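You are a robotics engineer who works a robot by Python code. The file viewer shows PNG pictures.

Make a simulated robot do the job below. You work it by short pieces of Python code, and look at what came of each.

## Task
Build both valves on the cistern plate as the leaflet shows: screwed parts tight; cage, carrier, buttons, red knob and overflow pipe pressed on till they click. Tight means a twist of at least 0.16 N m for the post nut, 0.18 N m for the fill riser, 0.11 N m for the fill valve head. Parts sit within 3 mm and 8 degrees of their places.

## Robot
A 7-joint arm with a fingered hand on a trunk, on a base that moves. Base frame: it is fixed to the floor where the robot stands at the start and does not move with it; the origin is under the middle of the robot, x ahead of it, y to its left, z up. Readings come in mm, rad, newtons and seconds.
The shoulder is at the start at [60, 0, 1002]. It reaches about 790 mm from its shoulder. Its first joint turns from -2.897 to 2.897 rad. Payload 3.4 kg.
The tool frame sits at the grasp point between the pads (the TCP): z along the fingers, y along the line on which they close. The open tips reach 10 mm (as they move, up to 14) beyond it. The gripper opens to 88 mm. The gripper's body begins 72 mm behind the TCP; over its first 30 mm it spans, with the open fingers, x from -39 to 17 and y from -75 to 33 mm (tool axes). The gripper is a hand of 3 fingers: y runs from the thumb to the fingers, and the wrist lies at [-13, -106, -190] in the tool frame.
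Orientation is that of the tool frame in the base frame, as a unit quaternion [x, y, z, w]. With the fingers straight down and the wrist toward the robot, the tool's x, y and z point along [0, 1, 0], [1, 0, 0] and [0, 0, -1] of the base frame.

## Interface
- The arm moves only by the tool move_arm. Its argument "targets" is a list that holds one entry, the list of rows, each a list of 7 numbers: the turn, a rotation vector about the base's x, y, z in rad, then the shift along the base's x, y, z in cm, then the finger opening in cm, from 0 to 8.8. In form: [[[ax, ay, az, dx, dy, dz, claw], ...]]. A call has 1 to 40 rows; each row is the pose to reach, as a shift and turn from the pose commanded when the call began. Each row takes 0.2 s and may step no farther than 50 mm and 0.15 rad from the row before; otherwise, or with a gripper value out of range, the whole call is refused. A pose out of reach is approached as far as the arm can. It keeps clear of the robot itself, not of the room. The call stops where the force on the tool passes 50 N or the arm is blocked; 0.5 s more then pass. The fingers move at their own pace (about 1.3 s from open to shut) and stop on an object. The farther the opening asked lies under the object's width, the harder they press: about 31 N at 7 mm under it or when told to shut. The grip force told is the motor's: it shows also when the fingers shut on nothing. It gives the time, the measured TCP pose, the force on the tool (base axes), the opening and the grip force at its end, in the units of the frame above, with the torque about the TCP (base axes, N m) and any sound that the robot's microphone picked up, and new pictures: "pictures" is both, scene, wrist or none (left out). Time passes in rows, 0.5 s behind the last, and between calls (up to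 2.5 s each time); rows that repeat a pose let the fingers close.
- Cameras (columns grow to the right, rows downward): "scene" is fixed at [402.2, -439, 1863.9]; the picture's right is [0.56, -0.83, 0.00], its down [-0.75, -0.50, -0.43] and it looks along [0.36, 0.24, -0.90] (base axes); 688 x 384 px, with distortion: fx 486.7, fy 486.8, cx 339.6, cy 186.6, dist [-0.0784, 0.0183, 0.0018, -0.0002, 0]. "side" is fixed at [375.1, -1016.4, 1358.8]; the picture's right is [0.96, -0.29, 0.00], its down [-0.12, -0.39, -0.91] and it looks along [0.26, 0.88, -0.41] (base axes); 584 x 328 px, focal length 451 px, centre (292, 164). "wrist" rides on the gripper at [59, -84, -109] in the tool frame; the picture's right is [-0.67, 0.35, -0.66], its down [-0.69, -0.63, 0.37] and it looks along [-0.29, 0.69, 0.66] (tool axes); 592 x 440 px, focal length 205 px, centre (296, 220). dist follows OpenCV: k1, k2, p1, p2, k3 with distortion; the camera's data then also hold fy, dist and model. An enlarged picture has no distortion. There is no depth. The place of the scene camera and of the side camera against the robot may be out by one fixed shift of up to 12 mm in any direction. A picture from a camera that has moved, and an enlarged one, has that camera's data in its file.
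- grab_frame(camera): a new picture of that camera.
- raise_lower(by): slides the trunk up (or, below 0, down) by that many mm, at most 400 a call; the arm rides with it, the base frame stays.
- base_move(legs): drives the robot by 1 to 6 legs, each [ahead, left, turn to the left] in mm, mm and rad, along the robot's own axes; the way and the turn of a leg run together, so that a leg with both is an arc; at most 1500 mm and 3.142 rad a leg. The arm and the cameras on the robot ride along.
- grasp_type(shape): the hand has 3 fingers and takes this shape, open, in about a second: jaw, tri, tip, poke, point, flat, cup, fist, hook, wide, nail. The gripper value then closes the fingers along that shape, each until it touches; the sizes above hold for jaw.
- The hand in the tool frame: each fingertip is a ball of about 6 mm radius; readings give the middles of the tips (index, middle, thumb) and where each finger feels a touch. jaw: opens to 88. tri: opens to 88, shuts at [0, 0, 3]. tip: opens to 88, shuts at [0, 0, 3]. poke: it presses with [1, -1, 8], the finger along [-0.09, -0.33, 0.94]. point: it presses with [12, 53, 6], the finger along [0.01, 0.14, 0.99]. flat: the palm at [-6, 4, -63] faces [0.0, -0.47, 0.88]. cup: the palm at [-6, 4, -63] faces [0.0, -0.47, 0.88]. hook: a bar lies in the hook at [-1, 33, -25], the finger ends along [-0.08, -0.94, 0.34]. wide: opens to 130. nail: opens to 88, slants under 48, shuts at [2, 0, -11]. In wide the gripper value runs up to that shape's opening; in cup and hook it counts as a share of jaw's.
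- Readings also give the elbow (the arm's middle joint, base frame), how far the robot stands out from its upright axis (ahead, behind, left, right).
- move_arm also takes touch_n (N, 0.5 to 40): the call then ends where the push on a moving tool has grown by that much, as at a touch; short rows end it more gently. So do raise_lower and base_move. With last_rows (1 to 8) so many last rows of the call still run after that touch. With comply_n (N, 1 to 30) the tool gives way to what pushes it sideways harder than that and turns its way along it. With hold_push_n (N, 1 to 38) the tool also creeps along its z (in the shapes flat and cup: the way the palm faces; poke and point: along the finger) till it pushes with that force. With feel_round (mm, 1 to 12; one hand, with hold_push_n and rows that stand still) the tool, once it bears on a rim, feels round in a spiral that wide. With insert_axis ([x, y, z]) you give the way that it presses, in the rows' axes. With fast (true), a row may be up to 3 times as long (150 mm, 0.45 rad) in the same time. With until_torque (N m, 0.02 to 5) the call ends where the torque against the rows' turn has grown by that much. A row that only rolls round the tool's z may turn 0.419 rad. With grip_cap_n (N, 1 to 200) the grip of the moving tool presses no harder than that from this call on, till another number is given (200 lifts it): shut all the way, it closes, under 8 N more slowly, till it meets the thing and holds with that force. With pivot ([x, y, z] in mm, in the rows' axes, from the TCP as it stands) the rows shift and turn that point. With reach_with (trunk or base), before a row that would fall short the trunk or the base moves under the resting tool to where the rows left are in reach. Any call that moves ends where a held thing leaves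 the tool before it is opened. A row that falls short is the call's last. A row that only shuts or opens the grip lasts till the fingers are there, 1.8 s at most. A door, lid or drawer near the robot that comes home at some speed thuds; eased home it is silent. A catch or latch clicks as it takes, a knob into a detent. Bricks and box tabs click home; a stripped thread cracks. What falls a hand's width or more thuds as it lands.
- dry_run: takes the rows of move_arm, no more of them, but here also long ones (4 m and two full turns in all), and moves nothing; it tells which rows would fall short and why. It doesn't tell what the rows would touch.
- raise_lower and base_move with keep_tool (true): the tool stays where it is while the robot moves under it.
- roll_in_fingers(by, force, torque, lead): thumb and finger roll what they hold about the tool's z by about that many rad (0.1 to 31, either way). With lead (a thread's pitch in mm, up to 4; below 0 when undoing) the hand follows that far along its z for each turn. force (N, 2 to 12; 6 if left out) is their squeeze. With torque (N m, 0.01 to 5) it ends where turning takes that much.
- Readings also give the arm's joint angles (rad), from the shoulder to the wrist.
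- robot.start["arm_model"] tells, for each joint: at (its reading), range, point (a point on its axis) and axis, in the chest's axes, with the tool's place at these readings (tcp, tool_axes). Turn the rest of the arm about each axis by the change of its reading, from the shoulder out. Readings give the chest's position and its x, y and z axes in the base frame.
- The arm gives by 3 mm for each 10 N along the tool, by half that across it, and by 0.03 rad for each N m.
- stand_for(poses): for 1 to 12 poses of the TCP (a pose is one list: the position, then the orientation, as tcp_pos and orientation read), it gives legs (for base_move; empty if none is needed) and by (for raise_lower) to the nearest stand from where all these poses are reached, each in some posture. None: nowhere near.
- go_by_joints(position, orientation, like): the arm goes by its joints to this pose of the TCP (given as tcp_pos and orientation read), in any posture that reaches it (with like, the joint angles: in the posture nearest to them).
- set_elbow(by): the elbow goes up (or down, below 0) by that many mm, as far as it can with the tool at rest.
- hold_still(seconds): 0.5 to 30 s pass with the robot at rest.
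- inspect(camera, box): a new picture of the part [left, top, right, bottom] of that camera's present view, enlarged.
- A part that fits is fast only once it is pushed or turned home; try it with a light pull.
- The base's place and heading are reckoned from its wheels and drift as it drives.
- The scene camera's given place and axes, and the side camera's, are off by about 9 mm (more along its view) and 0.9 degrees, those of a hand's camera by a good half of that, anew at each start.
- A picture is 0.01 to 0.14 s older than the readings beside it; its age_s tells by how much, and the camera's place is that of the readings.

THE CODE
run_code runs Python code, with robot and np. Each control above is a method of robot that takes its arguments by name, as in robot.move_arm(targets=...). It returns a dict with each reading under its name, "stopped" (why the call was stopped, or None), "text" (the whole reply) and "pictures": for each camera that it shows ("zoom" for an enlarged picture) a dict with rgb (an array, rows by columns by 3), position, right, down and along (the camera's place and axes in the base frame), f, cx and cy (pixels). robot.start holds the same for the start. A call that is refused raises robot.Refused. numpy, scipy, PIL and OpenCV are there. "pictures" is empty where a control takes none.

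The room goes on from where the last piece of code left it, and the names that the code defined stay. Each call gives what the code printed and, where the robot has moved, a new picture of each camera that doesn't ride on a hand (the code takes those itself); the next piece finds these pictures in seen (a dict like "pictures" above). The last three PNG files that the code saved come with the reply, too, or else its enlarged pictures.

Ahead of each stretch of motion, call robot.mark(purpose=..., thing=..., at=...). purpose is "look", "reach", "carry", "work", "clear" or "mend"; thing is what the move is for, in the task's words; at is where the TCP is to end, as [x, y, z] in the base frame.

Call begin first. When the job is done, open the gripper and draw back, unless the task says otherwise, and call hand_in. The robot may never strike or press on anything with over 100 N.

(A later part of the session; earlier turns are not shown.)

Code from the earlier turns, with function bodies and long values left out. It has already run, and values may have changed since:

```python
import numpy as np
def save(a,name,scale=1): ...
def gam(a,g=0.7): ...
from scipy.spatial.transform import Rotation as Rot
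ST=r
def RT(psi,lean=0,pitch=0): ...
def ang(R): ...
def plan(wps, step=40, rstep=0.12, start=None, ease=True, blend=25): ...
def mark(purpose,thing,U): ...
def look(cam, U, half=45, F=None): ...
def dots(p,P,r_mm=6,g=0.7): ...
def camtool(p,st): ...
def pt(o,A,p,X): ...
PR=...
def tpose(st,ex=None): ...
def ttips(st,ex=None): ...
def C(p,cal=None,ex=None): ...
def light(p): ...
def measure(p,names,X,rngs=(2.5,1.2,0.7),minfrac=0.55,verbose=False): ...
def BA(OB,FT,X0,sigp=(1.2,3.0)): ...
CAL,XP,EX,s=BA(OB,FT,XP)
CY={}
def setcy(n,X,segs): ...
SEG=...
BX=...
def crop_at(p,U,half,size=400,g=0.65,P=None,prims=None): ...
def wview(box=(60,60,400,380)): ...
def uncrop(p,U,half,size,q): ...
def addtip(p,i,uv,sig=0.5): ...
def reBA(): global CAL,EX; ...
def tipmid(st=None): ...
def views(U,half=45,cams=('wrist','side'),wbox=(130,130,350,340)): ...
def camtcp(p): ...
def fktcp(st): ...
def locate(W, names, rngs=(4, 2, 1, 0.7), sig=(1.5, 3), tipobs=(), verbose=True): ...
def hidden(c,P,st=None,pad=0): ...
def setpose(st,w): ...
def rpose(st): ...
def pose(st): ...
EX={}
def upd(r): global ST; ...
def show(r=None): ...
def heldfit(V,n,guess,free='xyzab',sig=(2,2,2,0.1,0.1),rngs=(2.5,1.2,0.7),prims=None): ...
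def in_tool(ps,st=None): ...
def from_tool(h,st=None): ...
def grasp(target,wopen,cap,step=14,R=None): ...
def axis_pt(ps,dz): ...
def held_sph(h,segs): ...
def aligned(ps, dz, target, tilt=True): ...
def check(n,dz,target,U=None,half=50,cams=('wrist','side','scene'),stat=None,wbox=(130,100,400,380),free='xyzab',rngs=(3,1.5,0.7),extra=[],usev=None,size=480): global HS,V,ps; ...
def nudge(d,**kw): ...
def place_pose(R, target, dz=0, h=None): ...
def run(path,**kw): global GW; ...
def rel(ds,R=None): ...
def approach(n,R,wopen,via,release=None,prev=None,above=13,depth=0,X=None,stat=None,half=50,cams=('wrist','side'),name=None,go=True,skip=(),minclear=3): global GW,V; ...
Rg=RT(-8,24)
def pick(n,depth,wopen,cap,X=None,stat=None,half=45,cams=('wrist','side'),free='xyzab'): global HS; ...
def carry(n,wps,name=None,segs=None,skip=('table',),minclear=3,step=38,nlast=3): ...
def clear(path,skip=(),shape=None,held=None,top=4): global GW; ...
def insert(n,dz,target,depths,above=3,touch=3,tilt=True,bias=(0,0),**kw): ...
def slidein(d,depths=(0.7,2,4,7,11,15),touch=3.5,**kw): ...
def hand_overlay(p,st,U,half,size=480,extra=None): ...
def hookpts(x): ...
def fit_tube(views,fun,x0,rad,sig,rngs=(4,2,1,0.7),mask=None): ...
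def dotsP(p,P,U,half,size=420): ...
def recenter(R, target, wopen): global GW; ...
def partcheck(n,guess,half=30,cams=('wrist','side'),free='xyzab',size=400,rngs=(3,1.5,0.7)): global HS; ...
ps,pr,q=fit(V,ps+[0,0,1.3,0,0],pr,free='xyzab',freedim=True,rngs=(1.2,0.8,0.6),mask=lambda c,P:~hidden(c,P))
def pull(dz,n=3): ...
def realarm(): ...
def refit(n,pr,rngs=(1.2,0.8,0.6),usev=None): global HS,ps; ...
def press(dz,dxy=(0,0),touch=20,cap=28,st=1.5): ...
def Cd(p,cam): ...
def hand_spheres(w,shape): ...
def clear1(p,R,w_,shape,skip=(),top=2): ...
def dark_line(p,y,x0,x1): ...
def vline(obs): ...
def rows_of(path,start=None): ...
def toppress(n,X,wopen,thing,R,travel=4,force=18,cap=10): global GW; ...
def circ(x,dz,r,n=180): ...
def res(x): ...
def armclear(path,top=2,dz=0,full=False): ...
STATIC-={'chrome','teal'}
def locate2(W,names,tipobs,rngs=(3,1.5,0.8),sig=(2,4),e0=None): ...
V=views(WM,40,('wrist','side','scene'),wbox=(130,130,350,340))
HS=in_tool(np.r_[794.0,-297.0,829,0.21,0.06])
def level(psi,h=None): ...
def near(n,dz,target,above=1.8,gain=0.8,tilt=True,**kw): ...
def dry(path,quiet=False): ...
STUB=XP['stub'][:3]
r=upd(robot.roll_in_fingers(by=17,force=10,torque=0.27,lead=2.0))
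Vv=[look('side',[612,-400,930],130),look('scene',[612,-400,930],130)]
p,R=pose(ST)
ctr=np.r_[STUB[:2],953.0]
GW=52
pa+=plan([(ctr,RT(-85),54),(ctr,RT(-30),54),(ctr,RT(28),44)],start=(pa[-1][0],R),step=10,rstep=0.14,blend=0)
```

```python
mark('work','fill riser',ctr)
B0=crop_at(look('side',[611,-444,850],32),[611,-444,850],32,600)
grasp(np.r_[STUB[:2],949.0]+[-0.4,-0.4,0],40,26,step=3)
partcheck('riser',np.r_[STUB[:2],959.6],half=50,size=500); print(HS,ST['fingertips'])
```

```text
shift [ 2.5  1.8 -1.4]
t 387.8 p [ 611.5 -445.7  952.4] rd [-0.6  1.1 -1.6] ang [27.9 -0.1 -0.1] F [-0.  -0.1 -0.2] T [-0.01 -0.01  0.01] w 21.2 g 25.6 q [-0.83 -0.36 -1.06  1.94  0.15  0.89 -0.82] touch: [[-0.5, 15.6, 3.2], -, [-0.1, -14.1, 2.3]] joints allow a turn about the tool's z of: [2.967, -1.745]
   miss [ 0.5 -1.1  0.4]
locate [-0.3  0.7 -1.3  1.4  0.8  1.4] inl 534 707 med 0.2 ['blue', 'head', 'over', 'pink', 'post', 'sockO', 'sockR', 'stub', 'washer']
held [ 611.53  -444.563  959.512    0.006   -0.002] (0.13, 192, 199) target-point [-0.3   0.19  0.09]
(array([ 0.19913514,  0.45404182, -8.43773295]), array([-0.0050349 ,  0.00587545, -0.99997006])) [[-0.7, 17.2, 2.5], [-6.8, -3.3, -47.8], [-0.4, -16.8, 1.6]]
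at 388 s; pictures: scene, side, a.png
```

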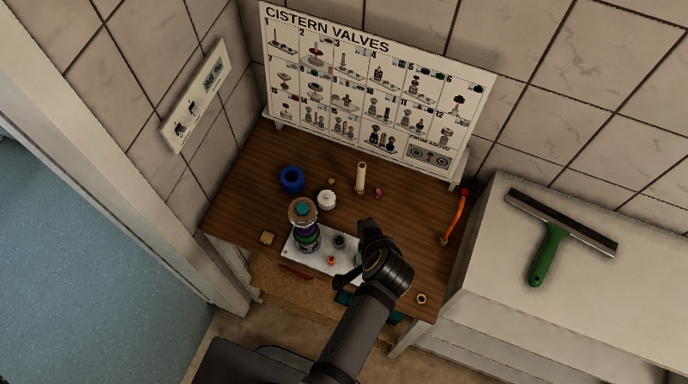

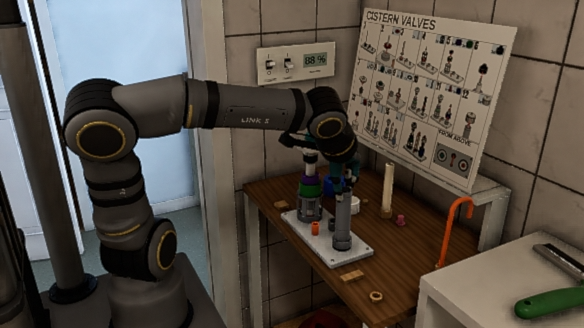

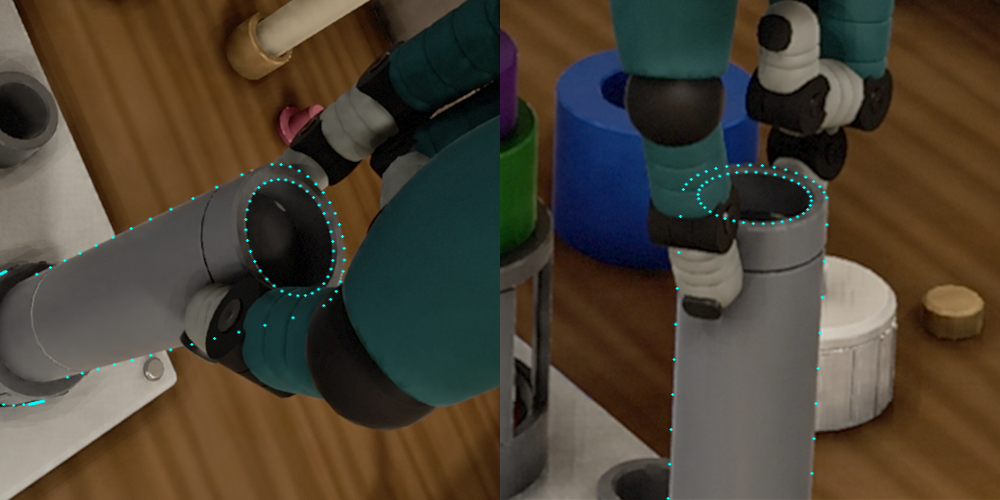

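```python
def twist(a,T,st=0.07,lead=2.0,**kw):
    p,R=pose(ST); n=int(round(a/st))
    pa=[(p+[0,0,-lead*a*k/n/6.283],Rot.from_rotvec([0,0,-a*k/n]).as_matrix()@R,GW) for k in range(1,n+1)]
    print(clear(pa,top=2))
    if dry(pa): return run(pa,until_torque=T,**kw)
r=twist(1.4,0.27); print(r['text'])
B1=crop_at(look('side',[611,-444,850],32),[611,-444,850],32,600); save(np.hstack([B0,B1]),'b.png')
partcheck('riser',np.r_[STUB[:2],959.3],half=50,size=500); print(HS,ST['fingertips'])
```

```text
[(21.6, 'teal', 'cam', 19), (29.7, 'chrome', 'cam', 19)]
dry: every row is in reach
t 389.8 p [ 611.9 -442.5  951.8] rd [-0.6  0.3 -0.5] ang [ 4.8 -0.1 -0.5] F [0.5 0.8 0.9] T [ 0.02 -0.02  0.3 ] w 20.0 g 26.8 q [-0.5  -0.36 -0.68  2.05 -0.07  0.74 -0.26] touch: [[1.8, 13.8, 2.8], -, [-5.4, -14.1, 2.6]] joints allow a turn about the tool's z of: [2.618, -2.094] stopped in row 7: the torque grew by the amount asked; the commanded pose is now the measured one
   miss [ 0.4  3.2 -0.1]
clock: 389.8
tcp_pos: [687.4, -311.0, 951.3]
orientation: [0.6, 0.8, 0.005, 0.004]
ft_force: [0.3, 0.9, 0.9]
wrist_torque: [0.02, -0.02, 0.3]
width: 20.0
grasp_force: 26.8
shape: tip
fingertips: [[3.1, 16.0, 3.2], [-6.8, -1.8, -50.4], [-7.4, -16.9, 2.0]]
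touch: [[1.8, 13.8, 2.8], -, [-5.4, -14.1, 2.6]]
joint angles: [-0.501, -0.36, -0.675, 2.053, -0.068, 0.735, -0.255]
elbow: [277.0, -381.1, 1166.6]
joints allow a turn about the tool's z of: [2.618, -2.094]
trunk travel left (down, up): [-386.0, 204.0]
robot x, y, heading: [258.5, -337.2, 0.209]
stands out: [465.0, 277.0, 269.0, 273.0]
chest position: [256.0, -333.4, 913.2]
chest axes: [[0.9778, 0.2098, 0.0005], [-0.2098, 0.9778, -0.0005], [-0.0006, 0.0004, 1.0]]
stopped in row 7: the torque grew by the amount asked; the commanded pose is now the measured one
locate [-0.7  0.1 -0.5  1.  -1.1  1.8] inl 549 683 med 0.2 ['blue', 'head', 'over', 'pink', 'post', 'sockO', 'sockR', 'stub', 'washer']
held [ 611.533 -444.365  959.531    0.005   -0.002] (0.14, 184, 206) target-point [-0.31 -0.   -0.23]
(array([-1.99322534,  0.189491  , -8.23226265]), array([-0.00254205,  0.01378986, -0.99990168])) [[3.1, 16.0, 3.2], [-6.8, -1.8, -50.4], [-7.4, -16.9, 2.0]]
at 390 s; pictures: scene, side, b.png, a.png
```

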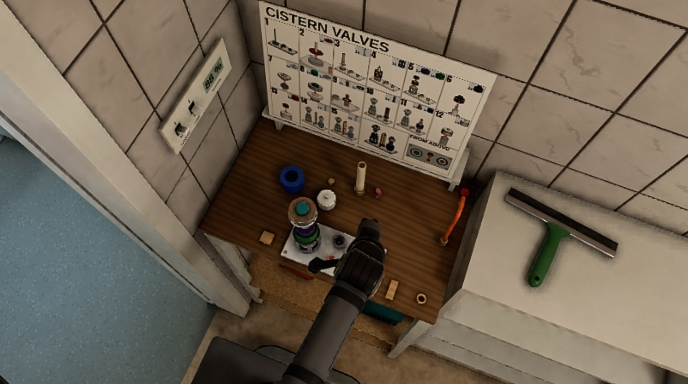

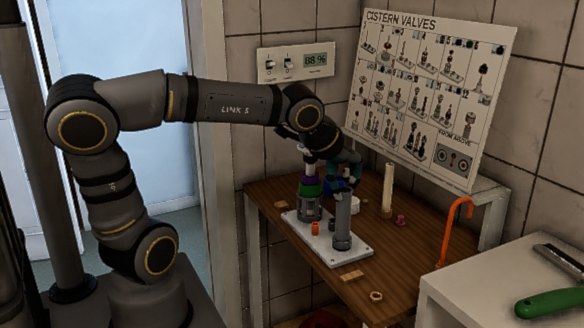

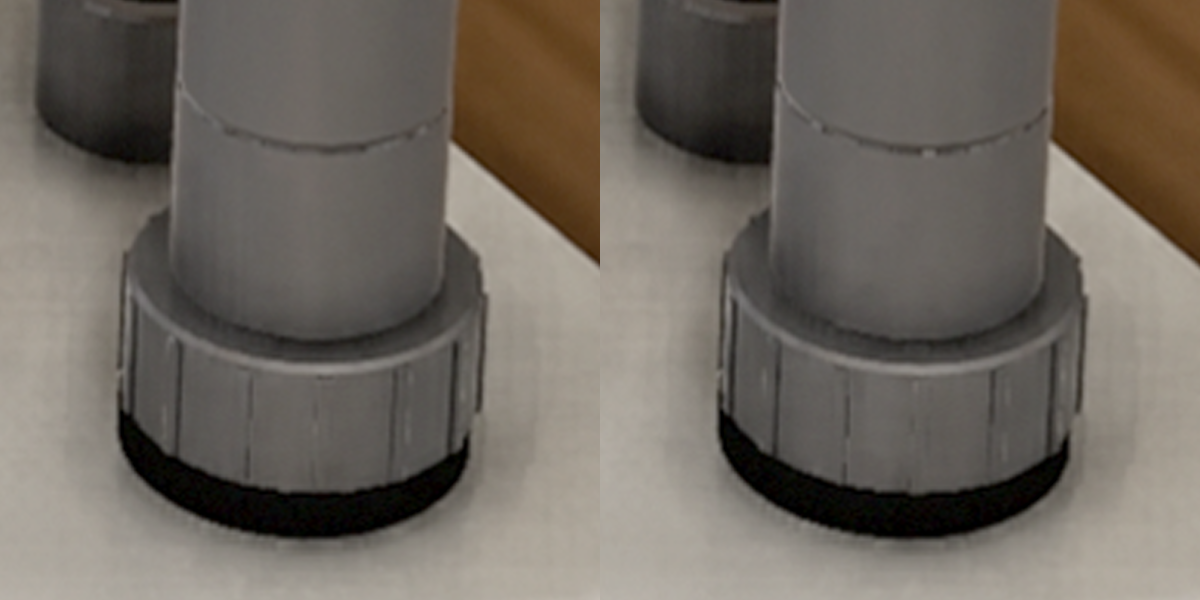

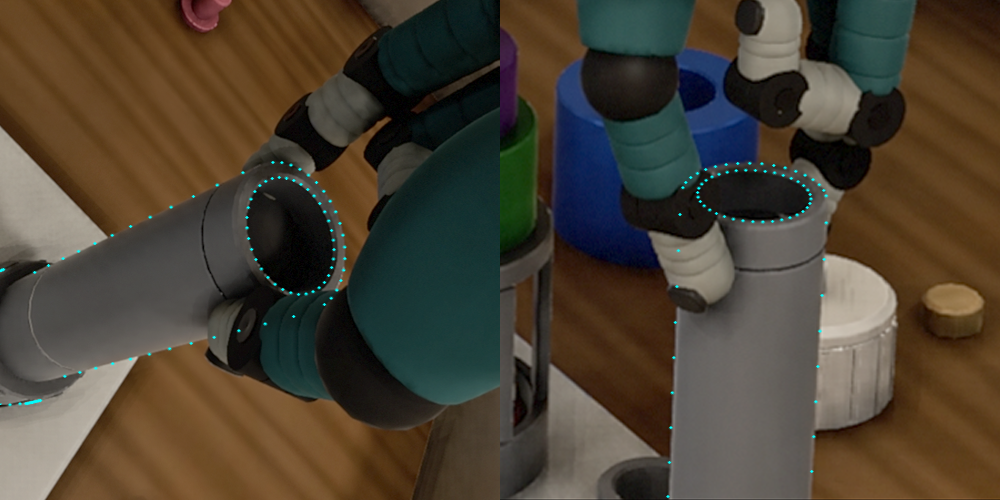

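```python
XP['riser']=np.array([611.5,-444.5,959.5]); setcy('riser',XP['riser'],SEG['riser']); STATIC.add('riser'); STATIC.discard('stub'); STATIC.discard('washer')
for k in ['stub','yellow','washer']: CY.pop(k,None)
print(ang(Rg) if callable(ang) else None)
BL=XP['blue'][:3]; RS=XP['riser']
for lean in (-32,-24,0,18,24,30,36):
    for psi in (-30,-15,0,15,30):
        R=RT(psi,lean); o=[]
        pk=BL+[0,0,-12]-R@[0,0,3]; o.append(clear1(pk,R,68,'tip',skip=('blue',),top=1)[0])
        m=min([clear1(np.r_[RS[:2],z-12]-R@[0,0,3],R,w_,'tip',top=1)[0] for z in (893.5,905,920,940,970,1000) for w_ in (50,64)])
        print(lean,psi,o[0],m,armclear([(pk,R,68)],top=1)[0],armclear([(pk,R,68)],top=1,dz=190)[0])
```

```text
[-8. 24.  0.]
-32 -30 (-17.0, 'wallL2', 'wrist') (-22.7, 'chrome', 'wrist') [(0, 'wallL2', 0)] [(0, 'wallL2', 0)]
-32 -15 (-0.6, 'wallL2', 'wrist') (-7.3, 'riser', 'mid') [(17, 'wallL2', 0)] [(17, 'wallL2', 0)]
-32 0 (20.7, 'table', 'thumbtip') (-7.3, 'riser', 'mid') [(41, 'wallL2', 0)] [(40, 'panel', 0)]
-32 15 (20.7, 'table', 'thumbtip') (-7.3, 'riser', 'mid') [(72, 'wallL2', 0)] [(56, 'wallL', 0)]
-32 30 (20.7, 'table', 'thumbtip') (-7.3, 'riser', 'mid') [(56, 'carrier', 0)] [(57, 'carrier', 0)]
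-24 -30 (3.3, 'wallL2', 'cam') (-15.0, 'chrome', 'cam') [(22, 'wallL2', 0)] [(22, 'wallL2', 0)]
-24 -15 (15.6, 'wallL2', 'cam') (-7.3, 'riser', 'mid') [(41, 'wallL2', 0)] [(37, 'panel', 0)]
-24 0 (20.8, 'table', 'thumbtip') (-7.3, 'riser', 'mid') [(65, 'panel', 0)] [(58, 'panel', 0)]
-24 15 (20.8, 'table', 'thumbtip') (-7.3, 'riser', 'mid') [(63, 'chrome', 0)] [(69, 'carrier', 0)]
-24 30 (19.5, 'chrome', 'wrist') (-7.3, 'riser', 'mid') [(34, 'chrome', 0)] [(37, 'chrome', 0)]
0 -30 (21.0, 'table', 'thumbtip') (-12.0, 'riser', 'palm') [(68, 'chrome', 0)] [(71, 'switch', 0)]
0 -15 (21.0, 'table', 'thumbtip') (-12.0, 'riser', 'palm') [(45, 'chrome', 0)] [(50, 'chrome', 0)]
0 0 (6.7, 'chrome', 'wrist') (-12.0, 'riser', 'palm') [(21, 'chrome', 0)] [(24, 'chrome', 0)]
0 15 (-14.4, 'chrome', 'wrist') (-12.0, 'riser', 'palm') [(0, 'chrome', 0)] [(3, 'chrome', 0)]
0 30 (-22.6, 'chrome', 'wrist') (-12.0, 'riser', 'palm') [(-11, 'teal', 0)] [(-6, 'chrome', 0)]
18 -30 (5.2, 'chrome', 'wrist') (-1.7, 'riser', 'palm') [(23, 'chrome', 0)] [(23, 'chrome', 0)]
18 -15 (-26.9, 'chrome', 'wrist') (-1.7, 'riser', 'palm') [(-10, 'chrome', 0)] [(-10, 'chrome', 0)]
18 0 (-44.9, 'chrome', 'wrist') (-1.7, 'riser', 'palm') [(-28, 'chrome', 0)] [(-28, 'chrome', 0)]
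18 15 (-36.6, 'chrome', 'wrist') (-1.7, 'riser', 'palm') [(-28, 'teal', 0)] [(-20, 'chrome', 0)]
18 30 (-6.2, 'chrome', 'wrist') (-1.7, 'riser', 'palm') [(-13, 'teal', 0)] [(5, 'chrome', 0)]
24 -30 (-10.0, 'chrome', 'wrist') (1.1, 'riser', 'mid') [(7, 'carrier', 0)] [(7, 'carrier', 0)]
24 -15 (-46.0, 'chrome', 'wrist') (1.1, 'riser', 'mid') [(-28, 'chrome', 0)] [(-28, 'chrome', 0)]
24 0 (-52.0, 'chrome', 'wrist') (1.1, 'riser', 'mid') [(-36, 'teal', 0)] [(-35, 'chrome', 0)]
24 15 (-28.4, 'chrome', 'wrist') (1.1, 'riser', 'mid') [(-26, 'chrome', 0)] [(-18, 'chrome', 0)]
24 30 (7.2, 'carrier', 'wrist') (1.1, 'riser', 'mid') [(-10, 'chrome', 0)] [(14, 'chrome', 0)]
30 -30 (-23.7, 'carrier', 'wrist') (3.4, 'riser', 'mid') [(-6, 'carrier', 0)] [(-6, 'carrier', 0)]
30 -15 (-52.0, 'chrome', 'wrist') (3.4, 'riser', 'mid') [(-35, 'chrome', 0)] [(-35, 'chrome', 0)]
30 0 (-52.0, 'chrome', 'wrist') (3.4, 'riser', 'mid') [(-35, 'chrome', 0)] [(-35, 'chrome', 0)]
30 15 (-17.3, 'carrier', 'wrist') (3.4, 'riser', 'mid') [(-21, 'chrome', 0)] [(-12, 'chrome', 0)]
30 30 (12.8, 'carrier', 'cam') (3.4, 'riser', 'mid') [(-6, 'chrome', 0)] [(19, 'chrome', 0)]
36 -30 (-31.4, 'carrier', 'wrist') (5.3, 'riser', 'mid') [(-14, 'carrier', 0)] [(-14, 'carrier', 0)]
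36 -15 (-52.0, 'carrier', 'wrist') (5.3, 'riser', 'mid') [(-35, 'carrier', 0)] [(-36, 'chrome', 0)]
36 0 (-43.2, 'carrier', 'wrist') (5.3, 'riser', 'mid') [(-31, 'carrier', 0)] [(-36, 'chrome', 0)]
36 15 (-3.6, 'carrier', 'wrist') (5.3, 'riser', 'mid') [(-10, 'chrome', 0)] [(-3, 'chrome', 0)]
36 30 (11.5, 'carrier', 'cam') (5.3, 'riser', 'mid') [(1, 'chrome', 0)] [(26, 'chrome', 0)]
at 390 s; pictures: none, as the robot has not moved
```

```python
for lean in (-22,-28,-34,-40):
    for psi in (0,10,20,30,45,60):
        R=RT(psi,lean); o=[]; g=np.array([-1,0,3.])
        pk=BL+[0,0,-13]-R@g; o=clear1(pk,R,68,'jaw',skip=('blue',),top=1)
        o2=clear1(pk,R,68,'jaw',skip=[k for k in list(CY)+list(BX) if k!='blue'],top=1)
        m=sorted([c for z in (893.5,905,920,940,970,1000) for w_ in (50,64) for c in clear1(np.r_[RS[:2],z-13]-R@g,R,w_,'jaw',top=3)]); mm={}
        for c in m: mm.setdefault(c[1],c)
        print(lean,psi,o[0],o2[0],list(mm.values())[:2],armclear([(pk,R,68)],top=1)[0])
```

```text
-22 0 (18.4, 'table', 'indextip') (6.5, 'blue', 'thumbtip') [(-8.9, 'riser', 'palm'), (40.5, 'plate', 'indextip')] [(69, 'panel', 0)]
-22 10 (18.4, 'table', 'indextip') (6.5, 'blue', 'thumbtip') [(-8.9, 'riser', 'palm'), (40.5, 'plate', 'indextip')] [(67, 'chrome', 0)]
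-22 20 (18.4, 'table', 'indextip') (6.5, 'blue', 'thumbtip') [(-8.9, 'riser', 'palm'), (37.3, 'sockO', 'indextip')] [(49, 'chrome', 0)]
-22 30 (14.9, 'chrome', 'wrist') (6.5, 'blue', 'thumbtip') [(-8.9, 'riser', 'palm'), (32.6, 'sockO', 'indextip')] [(30, 'chrome', 0)]
-22 45 (-15.9, 'chrome', 'wrist') (6.5, 'blue', 'thumbtip') [(-8.9, 'riser', 'palm'), (27.4, 'sockO', 'indextip')] [(0, 'chrome', 0)]
-22 60 (-38.3, 'chrome', 'wrist') (6.5, 'blue', 'thumbtip') [(-8.9, 'riser', 'palm'), (25.3, 'sockO', 'indextip')] [(-21, 'chrome', 0)]
-28 0 (17.9, 'table', 'indextip') (6.5, 'blue', 'thumbtip') [(-1.6, 'riser', 'palm'), (32.9, 'carrier', 'wrist')] [(52, 'wallL2', 0)]
-28 10 (17.9, 'table', 'indextip') (6.5, 'blue', 'thumbtip') [(-1.6, 'riser', 'palm'), (39.9, 'plate', 'indextip')] [(72, 'wallL2', 0)]
-28 20 (17.9, 'table', 'indextip') (6.5, 'blue', 'thumbtip') [(-1.6, 'riser', 'palm'), (36.5, 'sockO', 'indextip')] [(66, 'chrome', 0)]
-28 30 (17.9, 'table', 'indextip') (6.5, 'blue', 'thumbtip') [(-1.6, 'riser', 'palm'), (32.2, 'sockO', 'indextip')] [(46, 'chrome', 0)]
-28 45 (-3.7, 'chrome', 'wrist') (6.5, 'blue', 'thumbtip') [(-1.6, 'riser', 'palm'), (27.1, 'sockO', 'indextip')] [(12, 'chrome', 0)]
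-28 60 (-37.4, 'chrome', 'wrist') (6.5, 'blue', 'thumbtip') [(-1.6, 'riser', 'palm'), (24.9, 'sockO', 'indextip')] [(-21, 'chrome', 0)]
-34 0 (17.0, 'wallL2', 'wrist') (6.5, 'blue', 'thumbtip') [(6.5, 'riser', 'palm'), (23.4, 'carrier', 'wrist')] [(34, 'wallL2', 0)]
-34 10 (17.3, 'table', 'indextip') (6.5, 'blue', 'thumbtip') [(6.5, 'riser', 'palm'), (37.8, 'carrier', 'wrist')] [(54, 'wallL2', 0)]
-34 20 (17.3, 'table', 'indextip') (6.5, 'blue', 'thumbtip') [(6.5, 'riser', 'palm'), (35.3, 'sockO', 'indextip')] [(77, 'wallL2', 0)]
-34 30 (17.3, 'table', 'indextip') (6.5, 'blue', 'thumbtip') [(6.5, 'riser', 'palm'), (31.4, 'sockO', 'indextip')] [(62, 'carrier', 0)]
-34 45 (9.4, 'carrier', 'wrist') (6.5, 'blue', 'thumbtip') [(6.5, 'riser', 'palm'), (26.8, 'sockO', 'indextip')] [(27, 'carrier', 0)]
-34 60 (-27.5, 'carrier', 'wrist') (6.5, 'blue', 'thumbtip') [(6.5, 'riser', 'palm'), (24.5, 'sockO', 'indextip')] [(-10, 'carrier', 0)]
-40 0 (-0.0, 'wallL2', 'wrist') (6.5, 'blue', 'thumbtip') [(10.0, 'riser', 'thumbtip'), (15.0, 'carrier', 'wrist')] [(18, 'wallL2', 0)]
-40 10 (16.8, 'table', 'indextip') (6.5, 'blue', 'thumbtip') [(10.0, 'riser', 'thumbtip'), (30.9, 'carrier', 'wrist')] [(38, 'wallL2', 0)]
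-40 20 (16.8, 'table', 'indextip') (6.5, 'blue', 'thumbtip') [(10.0, 'riser', 'thumbtip'), (33.8, 'sockO', 'indextip')] [(61, 'wallL2', 0)]
-40 30 (16.8, 'table', 'indextip') (6.5, 'blue', 'thumbtip') [(10.0, 'riser', 'thumbtip'), (30.2, 'sockO', 'indextip')] [(78, 'carrier', 0)]
-40 45 (16.8, 'table', 'indextip') (6.5, 'blue', 'thumbtip') [(10.0, 'riser', 'thumbtip'), (26.4, 'sockO', 'indextip')] [(41, 'carrier', 0)]
-40 60 (-15.2, 'carrier', 'wrist') (6.5, 'blue', 'thumbtip') [(10.0, 'riser', 'thumbtip'), (24.1, 'sockO', 'indextip')] [(2, 'carrier', 0)]
at 390 s; pictures: none, as the robot has not moved
```

```python
p,R=pose(ST); mark('clear','fill riser',p+[8,0,50])
GW=44; pa=[(p,R,36),(p+[0,-1,2],R,46)]+plan([(p+[0,-1,24],R,50),(p+[12,4,52],RT(8,-6),60)],start=(p+[0,-1,2],R),step=20,blend=8)
print(clear(pa[2:],top=3)); 
if dry(pa): run(pa)
r=upd(robot.grasp_type(shape='jaw')); GW=88
Rb=RT(20,-38); gb=np.array([-1,0,3.]); pre=BL+[0,0,16]-Rb@gb
for via in [[([690,-390,1010],RT(12,-14)),([728,-300,1000],RT(16,-28)),([738,-235,930],Rb,72)],
            [([695,-390,1015],RT(10,-12)),([735,-300,1005],RT(14,-28)),([738,-230,940],Rb,72)]]:
    b=plan(via+[(pre,Rb,70)],blend=22); print(clear(b,top=4),len(b),armclear(b)[0]); dry(b)
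```

```text
[(6.9, 'riser', 'thumbtip', 0), (81.8, 'chrome', 'index', 4), (82.4, 'carrier', 'index', 2)]
dry: every row is in reach
t 392.6 p [ 622.8 -438.9 1003.4] rd [-0.4  0.4 -1. ] ang [ 7.6 -6.   0. ] F [-0.1 -0.3  0. ] T [-0.01  0.01 -0.01] w 62.0 g 0.0 q [-0.5  -0.31 -0.6   1.87 -0.13  0.88 -0.24] joints allow a turn about the tool's z of: [2.443, -1.571]
   miss [-1.1 -0.5 -0.5]
t 393.5 p [ 622.8 -439.  1003.4] rd [-0.5  0.4 -1. ] ang [ 7.6 -6.  -0. ] F [ 0.6  0.7 -0.7] T [0.02 0.01 0.02] w 80.7 g 0.1 q [-0.5  -0.31 -0.6   1.87 -0.13  0.88 -0.24]
[(13.0, 'blue', 'indextip', 10), (20.3, 'leaf1', 'midtip', 7), (21.5, 'shelf', 'midtip', 7), (21.7, 'chrome', 'thumb', 4)] 11 [(60, 'switch', 8), (62, 'panel', 9)]
dry: every row is in reach
[(13.0, 'blue', 'indextip', 10), (16.4, 'leaf1', 'midtip', 5), (21.2, 'shelf', 'midtip', 8), (28.2, 'chrome', 'thumb', 4)] 11 [(56, 'switch', 8), (60, 'panel', 8)]
dry: every row is in reach
at 397 s; pictures: scene, side
```

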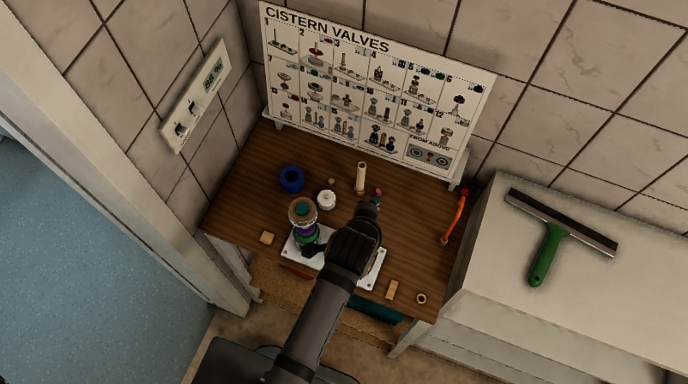

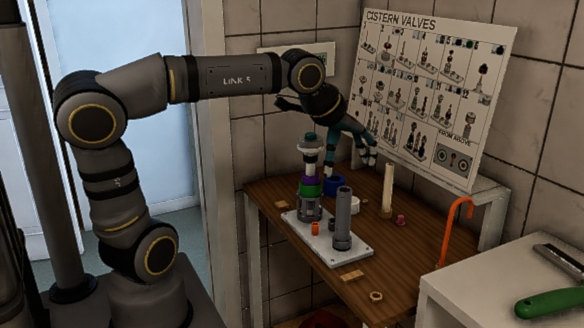

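```python
approach('blue',Rb,70,[([690,-390,1012],RT(12,-14),72),([729,-300,1003],RT(16,-28),70),([738,-235,930],Rb,70)],above=16,name='blue float',stat=['blue','head','over','pink'],half=60,cams=('wrist','side','scene'))
print(ttips(ST).round(1))
```

```text
[(13.4, 'blue', 'indextip', 10), (21.5, 'leaf1', 'midtip', 7), (22.5, 'shelf', 'midtip', 8), (26.7, 'chrome', 'thumb', 4)] 11
t 400.5 p [ 735.6 -221.3  876.7] rd [-0.2  1.1 -0.3] ang [ 19.7 -38.2  -0.1] F [0.1 0.3 0.4] T [ 0.02 -0.    0.01] w 75.0 g 0.0 q [-0.93  0.41 -0.47  1.66 -0.84  0.66  0.55] joints allow a turn about the tool's z of: [1.92, -1.571]
   miss [ 0.5 -0.5 -1.2]
locate [ 0.5 -0.2 -0.2  1.8 -1.2 -2.1] inl 216 304 med 0.18 ['blue', 'head', 'over', 'pink']
tips [[772.6, -208.0, 869.6], [697.6, -237.1, 873.6]] part [ 735.7 -222.5  859.5]
[[ 772.6 -208.   869.6]
 [ 777.  -216.5  879.3]
 [ 697.6 -237.1  873.6]]
at 400 s; pictures: scene, side, a.png
```

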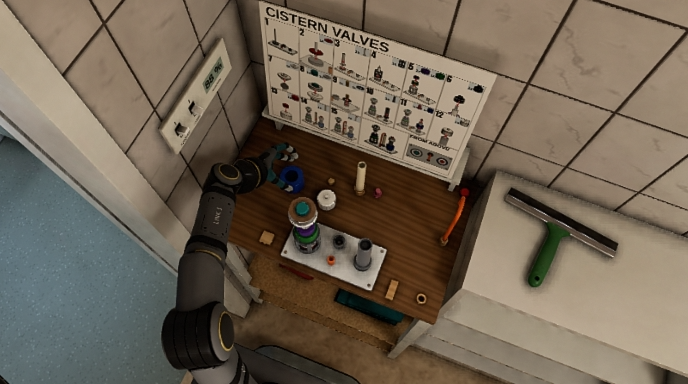

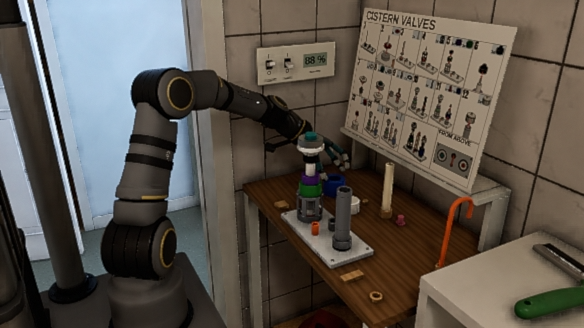

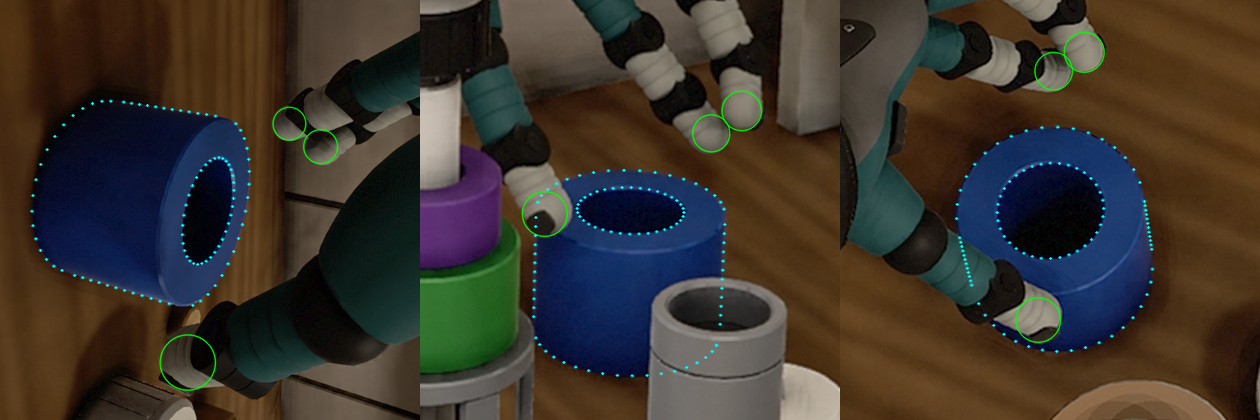

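```python
pick('blue',13,68,14,stat=['head','over','pink'],half=55,cams=('wrist','side','scene')); print(ttips(ST).round(1))
```

```text
shift [ -0.5   2.2 -27.5]
t 403.7 p [ 736.  -219.   849.8] rd [ 0.1  0.5 -0.3] ang [ 19.8 -38.2  -0.1] F [-0.1 -0.1  0.2] T [0.01 0.02 0.01] w 53.5 g 14.0 q [-0.95  0.46 -0.48  1.7  -0.88  0.62  0.63] touch: [[3.8, 28.8, 7.0], [-9.0, 28.6, 3.4], [0.3, -23.0, 2.8]] joints allow a turn about the tool's z of: [1.92, -1.745]
   miss [0.9 0.1 0.7]
locate [  0.2   0.1  -3.4 -21.8   2.3  -3.3] inl 94 146 med 0.26 ['head', 'over', 'pink']
held [ 736.583 -222.706  855.185   -0.013   -0.01 ] (0.43, 71, 143) target-point [-0.86  0.21  4.28]
in tool [-8.4 -1.  -4.4] [-0.637 -0.023 -0.77 ] [[4.9, 33.8, 6.7], [-9.8, 31.5, 3.0], [1.6, -26.8, 2.5]]
[[ 768.1 -207.9  837.8]
 [ 769.1 -217.2  850. ]
 [ 711.1 -228.3  843.7]]
at 404 s; pictures: scene, side, a.png
```

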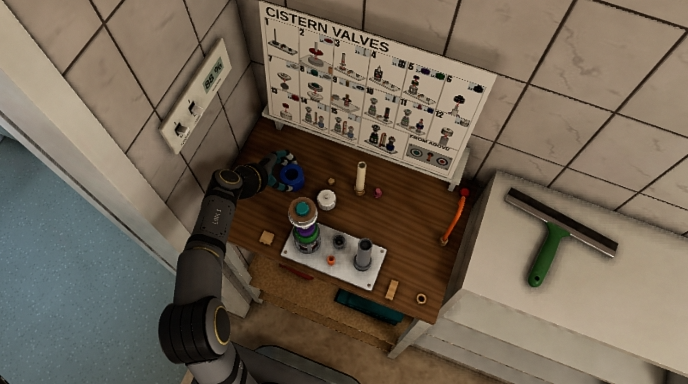

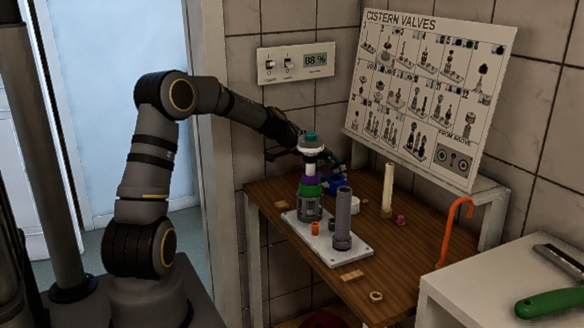

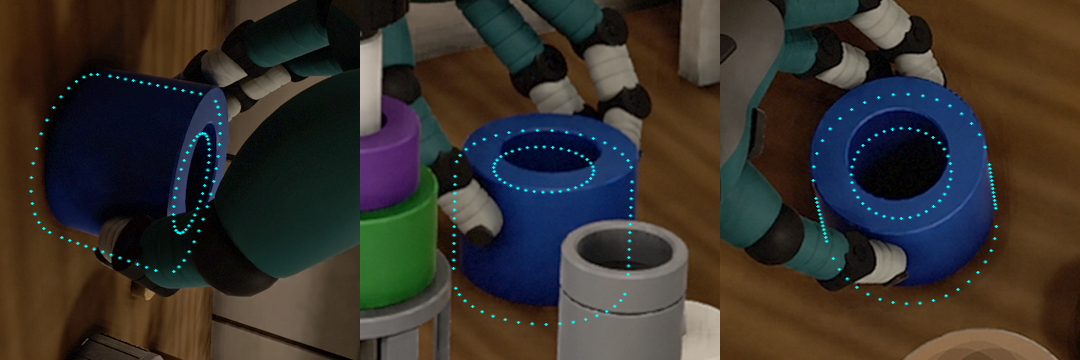

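```python
EX[ST['clock']]=np.array([0.5,-0.2,-0.2,1.8,-1.2,-2.1])
ps,q=heldfit(V,'blue',np.array([739.5,-220,859.5,0,0]),rngs=(4,2,1,0.7)); HS=in_tool(ps); print(ps.round(3),q,HS)
save(np.hstack([crop_at(v,BL+[0,0,-10],55,420,P=ttips(ST),prims=[(ps,PR['blue'])]) for v in V]),'a.png')
Rp=level(20); print(ang(Rp)); p,R=pose(ST)
endp=place_pose(Rp,np.r_[RS[:2],RS[2]+9],-39); print(endp)
wpsb=[(p+[0,0,45],R),([732,-245,960],Rp),([722,-310,1008],Rp),([690,-400,1014],Rp),(endp+[0,0,6],Rp),(endp,Rp)]
pa=plan(wpsb,blend=18,step=38); print(clear(pa[:-3],held=held_sph(HS,SEG['blue']),top=4,skip=('table',)),len(pa),clear(pa,top=3),armclear(pa)[0]); dry(pa)
```

```text
[ 739.863 -220.698  859.879   -0.005   -0.008] (0.13, 236, 294) (array([-8.40330669,  2.6845076 , -6.50465125]), array([-0.62228358, -0.00404562, -0.78278144]))
[ 20.1 -38.5   0.3]
[ 608.07482455 -443.04994724  997.18990047]
[(21.3, 'chrome', 'thumb', 7), (27.2, 'teal', 'thumb', 7), (28.7, 'riser', 'held', 9), (28.8, 'leaf1', 'mid', 2)] 13 [(21.3, 'chrome', 'thumb', 7), (24.2, 'table', 'indextip', 0), (27.2, 'teal', 'thumb', 7)] [(55, 'switch', 2), (58, 'panel', 1)]
dry: every row is in reach
at 404 s; pictures: scene, side, a.png
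```

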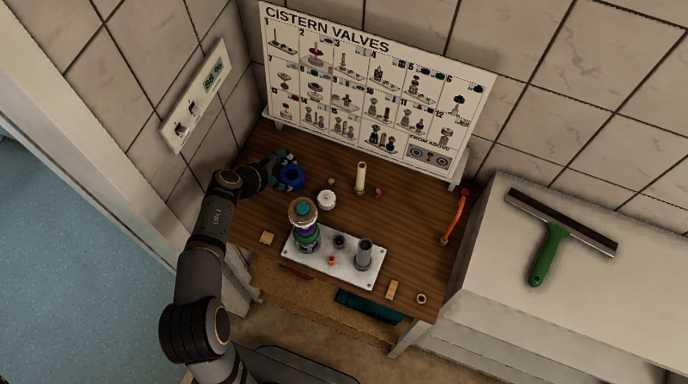

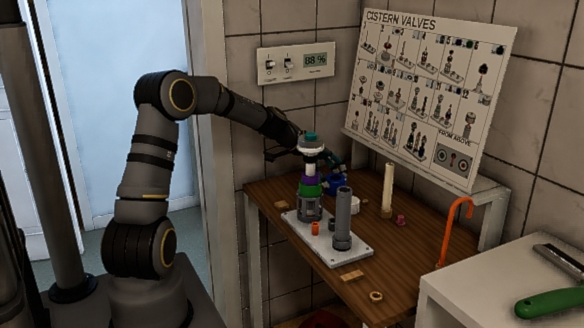

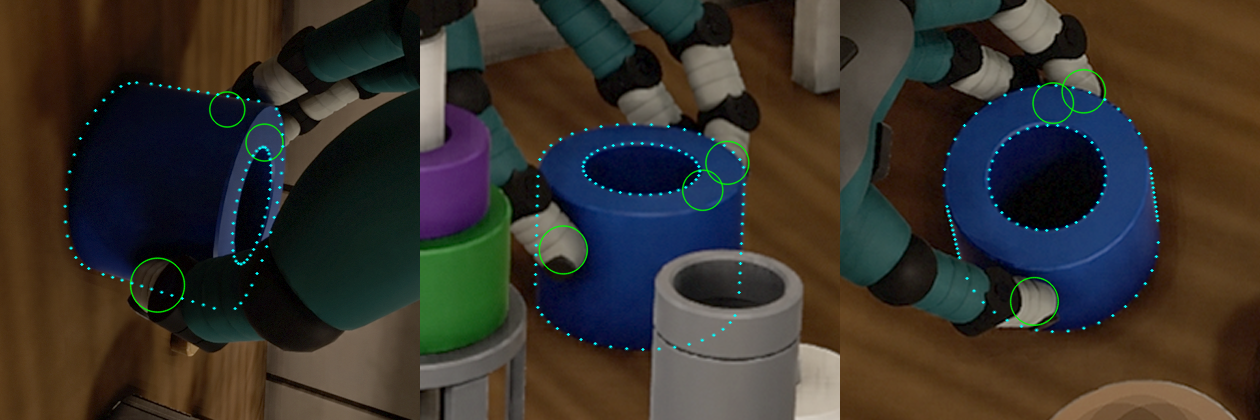

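```python
carry('blue',wpsb,name='blue float')
kw=dict(U=RS+[0,0,10],half=60,stat=['riser','sockO','sockR','pink','over'],wbox=(60,60,400,380),cams=('wrist','side','scene'),size=480,extra=['riser'])
check('blue',-39,RS,**kw)
```

```text
[(21.3, 'chrome', 'thumb', 7), (27.2, 'teal', 'thumb', 7), (28.7, 'riser', 'held', 9), (28.8, 'leaf1', 'mid', 2)] 13 [(21.3, 'chrome', 'thumb', 7), (27.2, 'teal', 'thumb', 7)]
t 407.0 p [ 604.8 -442.5  997.8] rd [ 0.9  0.7 -0.5] ang [ 20.2 -38.2   0.4] F [-0.3  0.2 -0.9] T [0.02 0.01 0.03] w 52.9 g 14.1 q [-0.64 -0.54 -0.46  2.16 -0.9   0.8   0.  ] touch: [[3.1, 29.0, 7.3], [-8.8, 29.5, 2.7], [-0.5, -22.9, 3.9]] joints allow a turn about the tool's z of: [2.967, -2.269]
   miss [-3.3  0.6  0.6]
locate [ 0.1  0.5 -0.7 -1.   1.6  2.8] inl 467 533 med 0.18 ['over', 'pink', 'riser', 'sockO', 'sockR']
held [ 609.396 -444.577 1007.976   -0.005    0.018] (0.15, 294, 326) target-point [ 1.91  0.76 -9.48]
at 407 s; pictures: scene, side, a.png
```

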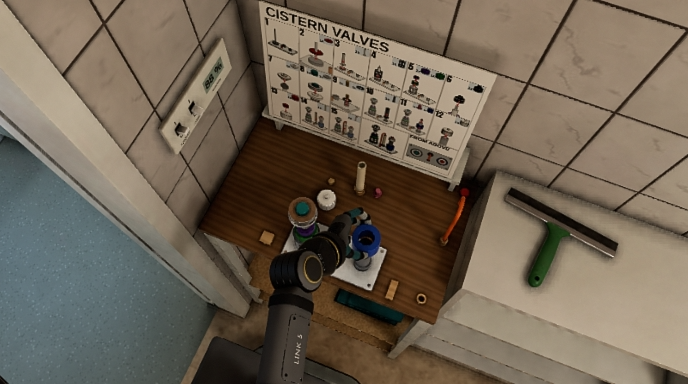

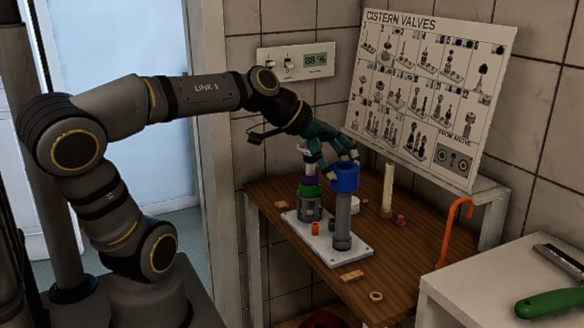

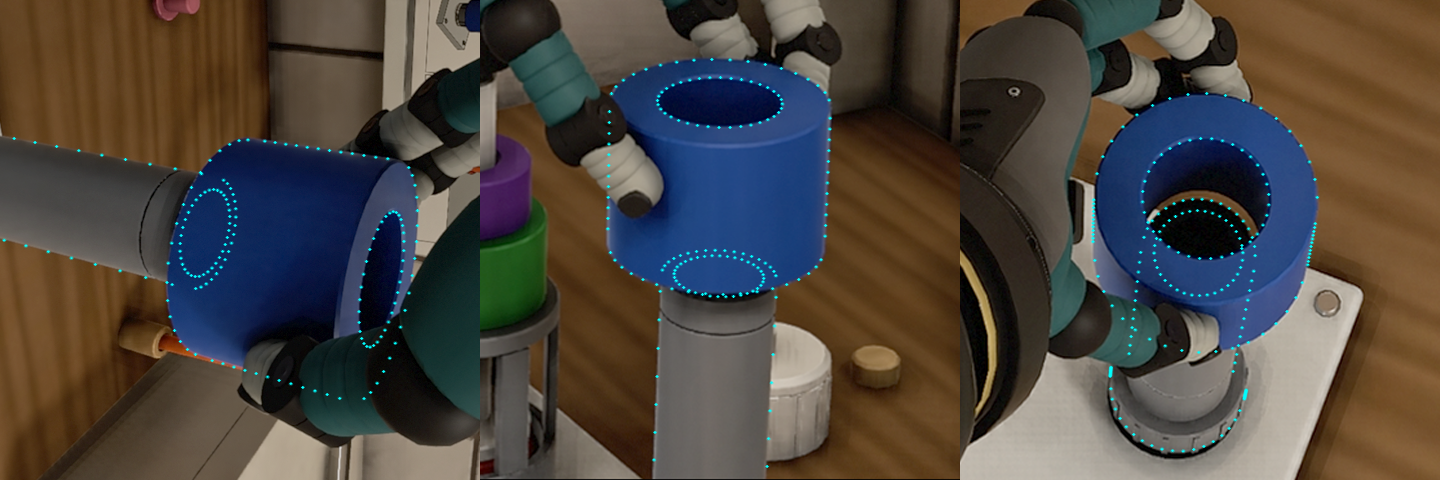

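```python
mark('carry','blue float',[RS[0]-3,RS[1]+1,884])
near('blue',-39,RS,above=2.2,gain=0.7,**kw)
```

```text
t 407.8 p [ 607.8 -444.5  991.8] rd [-0.3  1.8 -1. ] ang [ 20.3 -37.1   0.4] F [-0.6 -0.7  0.7] T [-0.01 -0.02 -0.01] w 52.9 g 14.0 q [-0.65 -0.53 -0.48  2.17 -0.88  0.78 -0.  ] touch: [[2.6, 28.7, 7.1], [-8.8, 28.9, 2.6], [-1.2, -23.1, 2.4]] joints allow a turn about the tool's z of: [2.967, -2.269]
   miss [ 1.5 -2.1  1.2]
locate [-0.1  1.7 -0.4 -2.2  1.2  2.2] inl 444 533 med 0.18 ['over', 'pink', 'riser', 'sockO', 'sockR']
held [ 612.336 -445.692 1002.129   -0.       0.   ] (0.16, 288, 324) target-point [-0.85  1.2  -3.63]
at 408 s; pictures: scene, side, a.png
```

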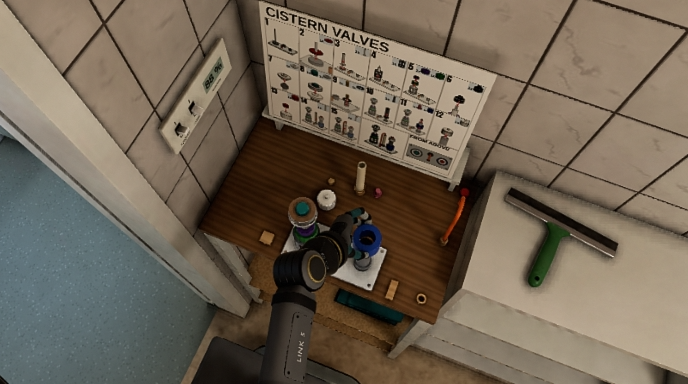

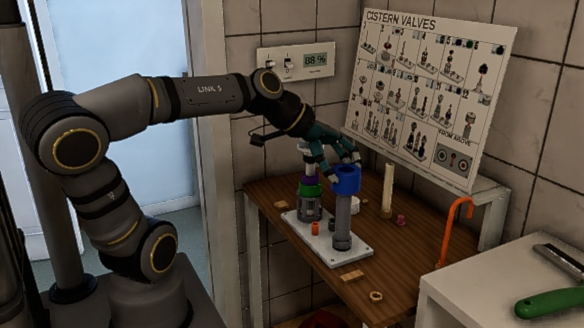

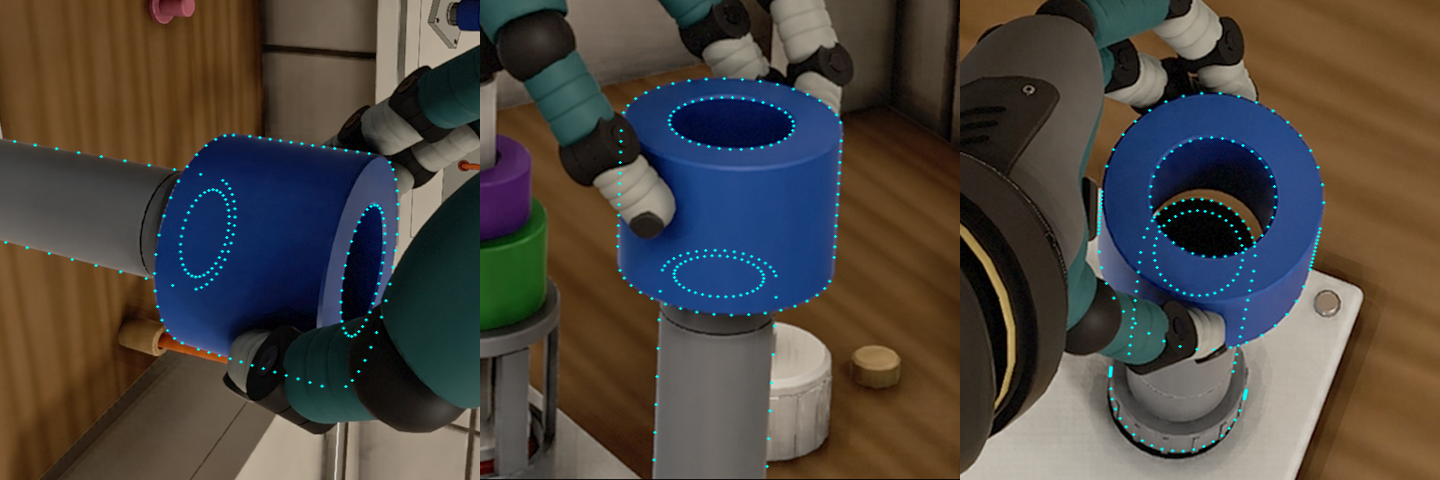

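```python
d=np.array([-0.55,0.8,0])
pa=rel([d*0.8+[0,0,-1],d+[0,0,-2]]+[d+[0,0,-z] for z in (3.2,4.5,6,9,14,22,34,48,62,76,88,98,104,107,109,111)])
print(clear(pa,top=3),armclear(pa)[0])
if dry(pa):
    r=run(pa,touch_n=4)
    kw['U']=from_tool(HS)[:3]+[0,0,-15]; check('blue',-39,np.r_[RS[:2],854.5],**kw)
```

```text
[(9.6, 'riser', 'palm', 14), (34.0, 'sockO', 'indextip', 17), (37.4, 'plate', 'indextip', 17)] [(96, 'carrier', 17), (96, 'chrome', 17)]
dry: every row is in reach
t 412.9 p [ 607.5 -442.9  906.4] rd [ 1.4  1.  -0.4] ang [ 20.3 -37.1   0.6] F [-0.9 -0.2  0.4] T [0.   0.   0.01] w 52.9 g 14.3 q [-0.51 -0.42 -0.44  2.39 -1.08  0.51  0.27] touch: [[3.5, 28.9, 6.5], [-8.8, 28.9, 3.2], [-1.2, -23.6, 2.2]] joints allow a turn about the tool's z of: [2.793, -3.316] stopped in row 14: the force on the tool changed by as much as was asked; the commanded pose now lies on the row's line, as far along as the tool got
   miss [ 0.3  0.8 25.6]
locate [ 0.6  1.3  0.1 -0.6 10.5  3.8] inl 402 521 med 0.17 ['over', 'pink', 'riser', 'sockO', 'sockR']
held [ 612.62  -444.525  916.832    0.016   -0.003] (0.22, 211, 274) target-point [ -0.48  -0.1  -23.34]
at 413 s; pictures: scene, side, a.png
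```

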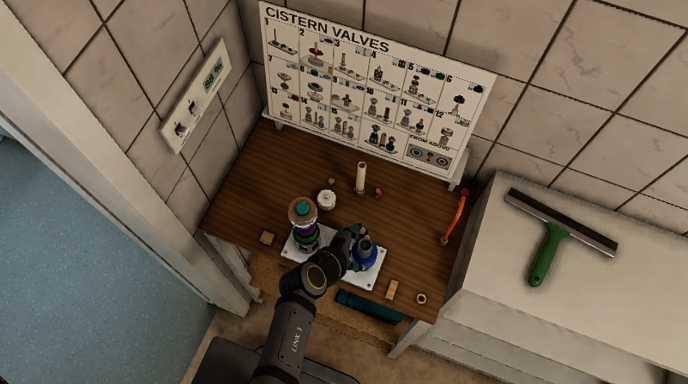

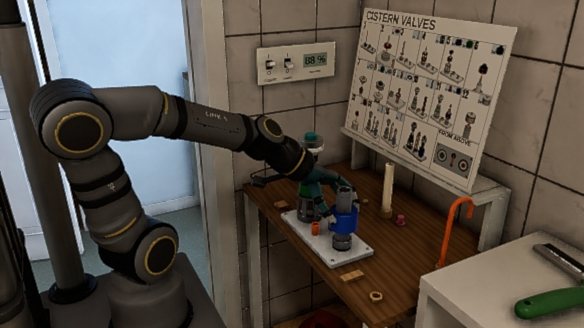

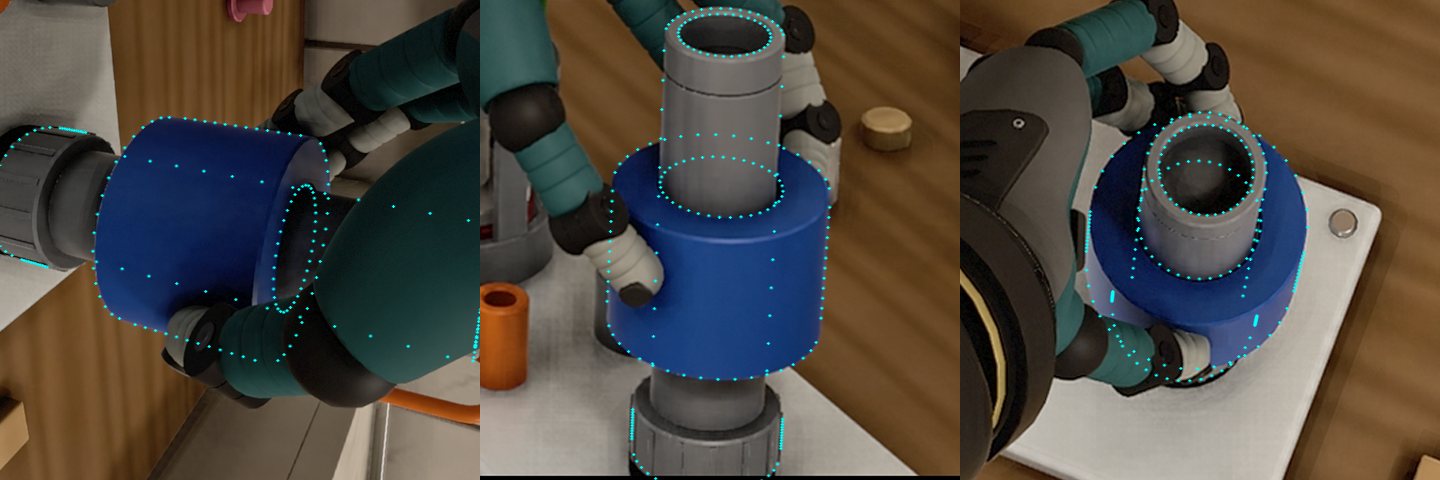

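```python
a=look('side',[[818,-400,960],[822,-470,1060]],12); save(gam(a['rgb'],0.7),'l.png',2.0); print(a['rgb'].shape)
save(crop_at(look('side',[611,-444,870],36),[611,-444,870],36,700,g=0.55),'b.png')
```

```text
(326, 581, 3)
at 413 s; pictures: l.png, b.png
```

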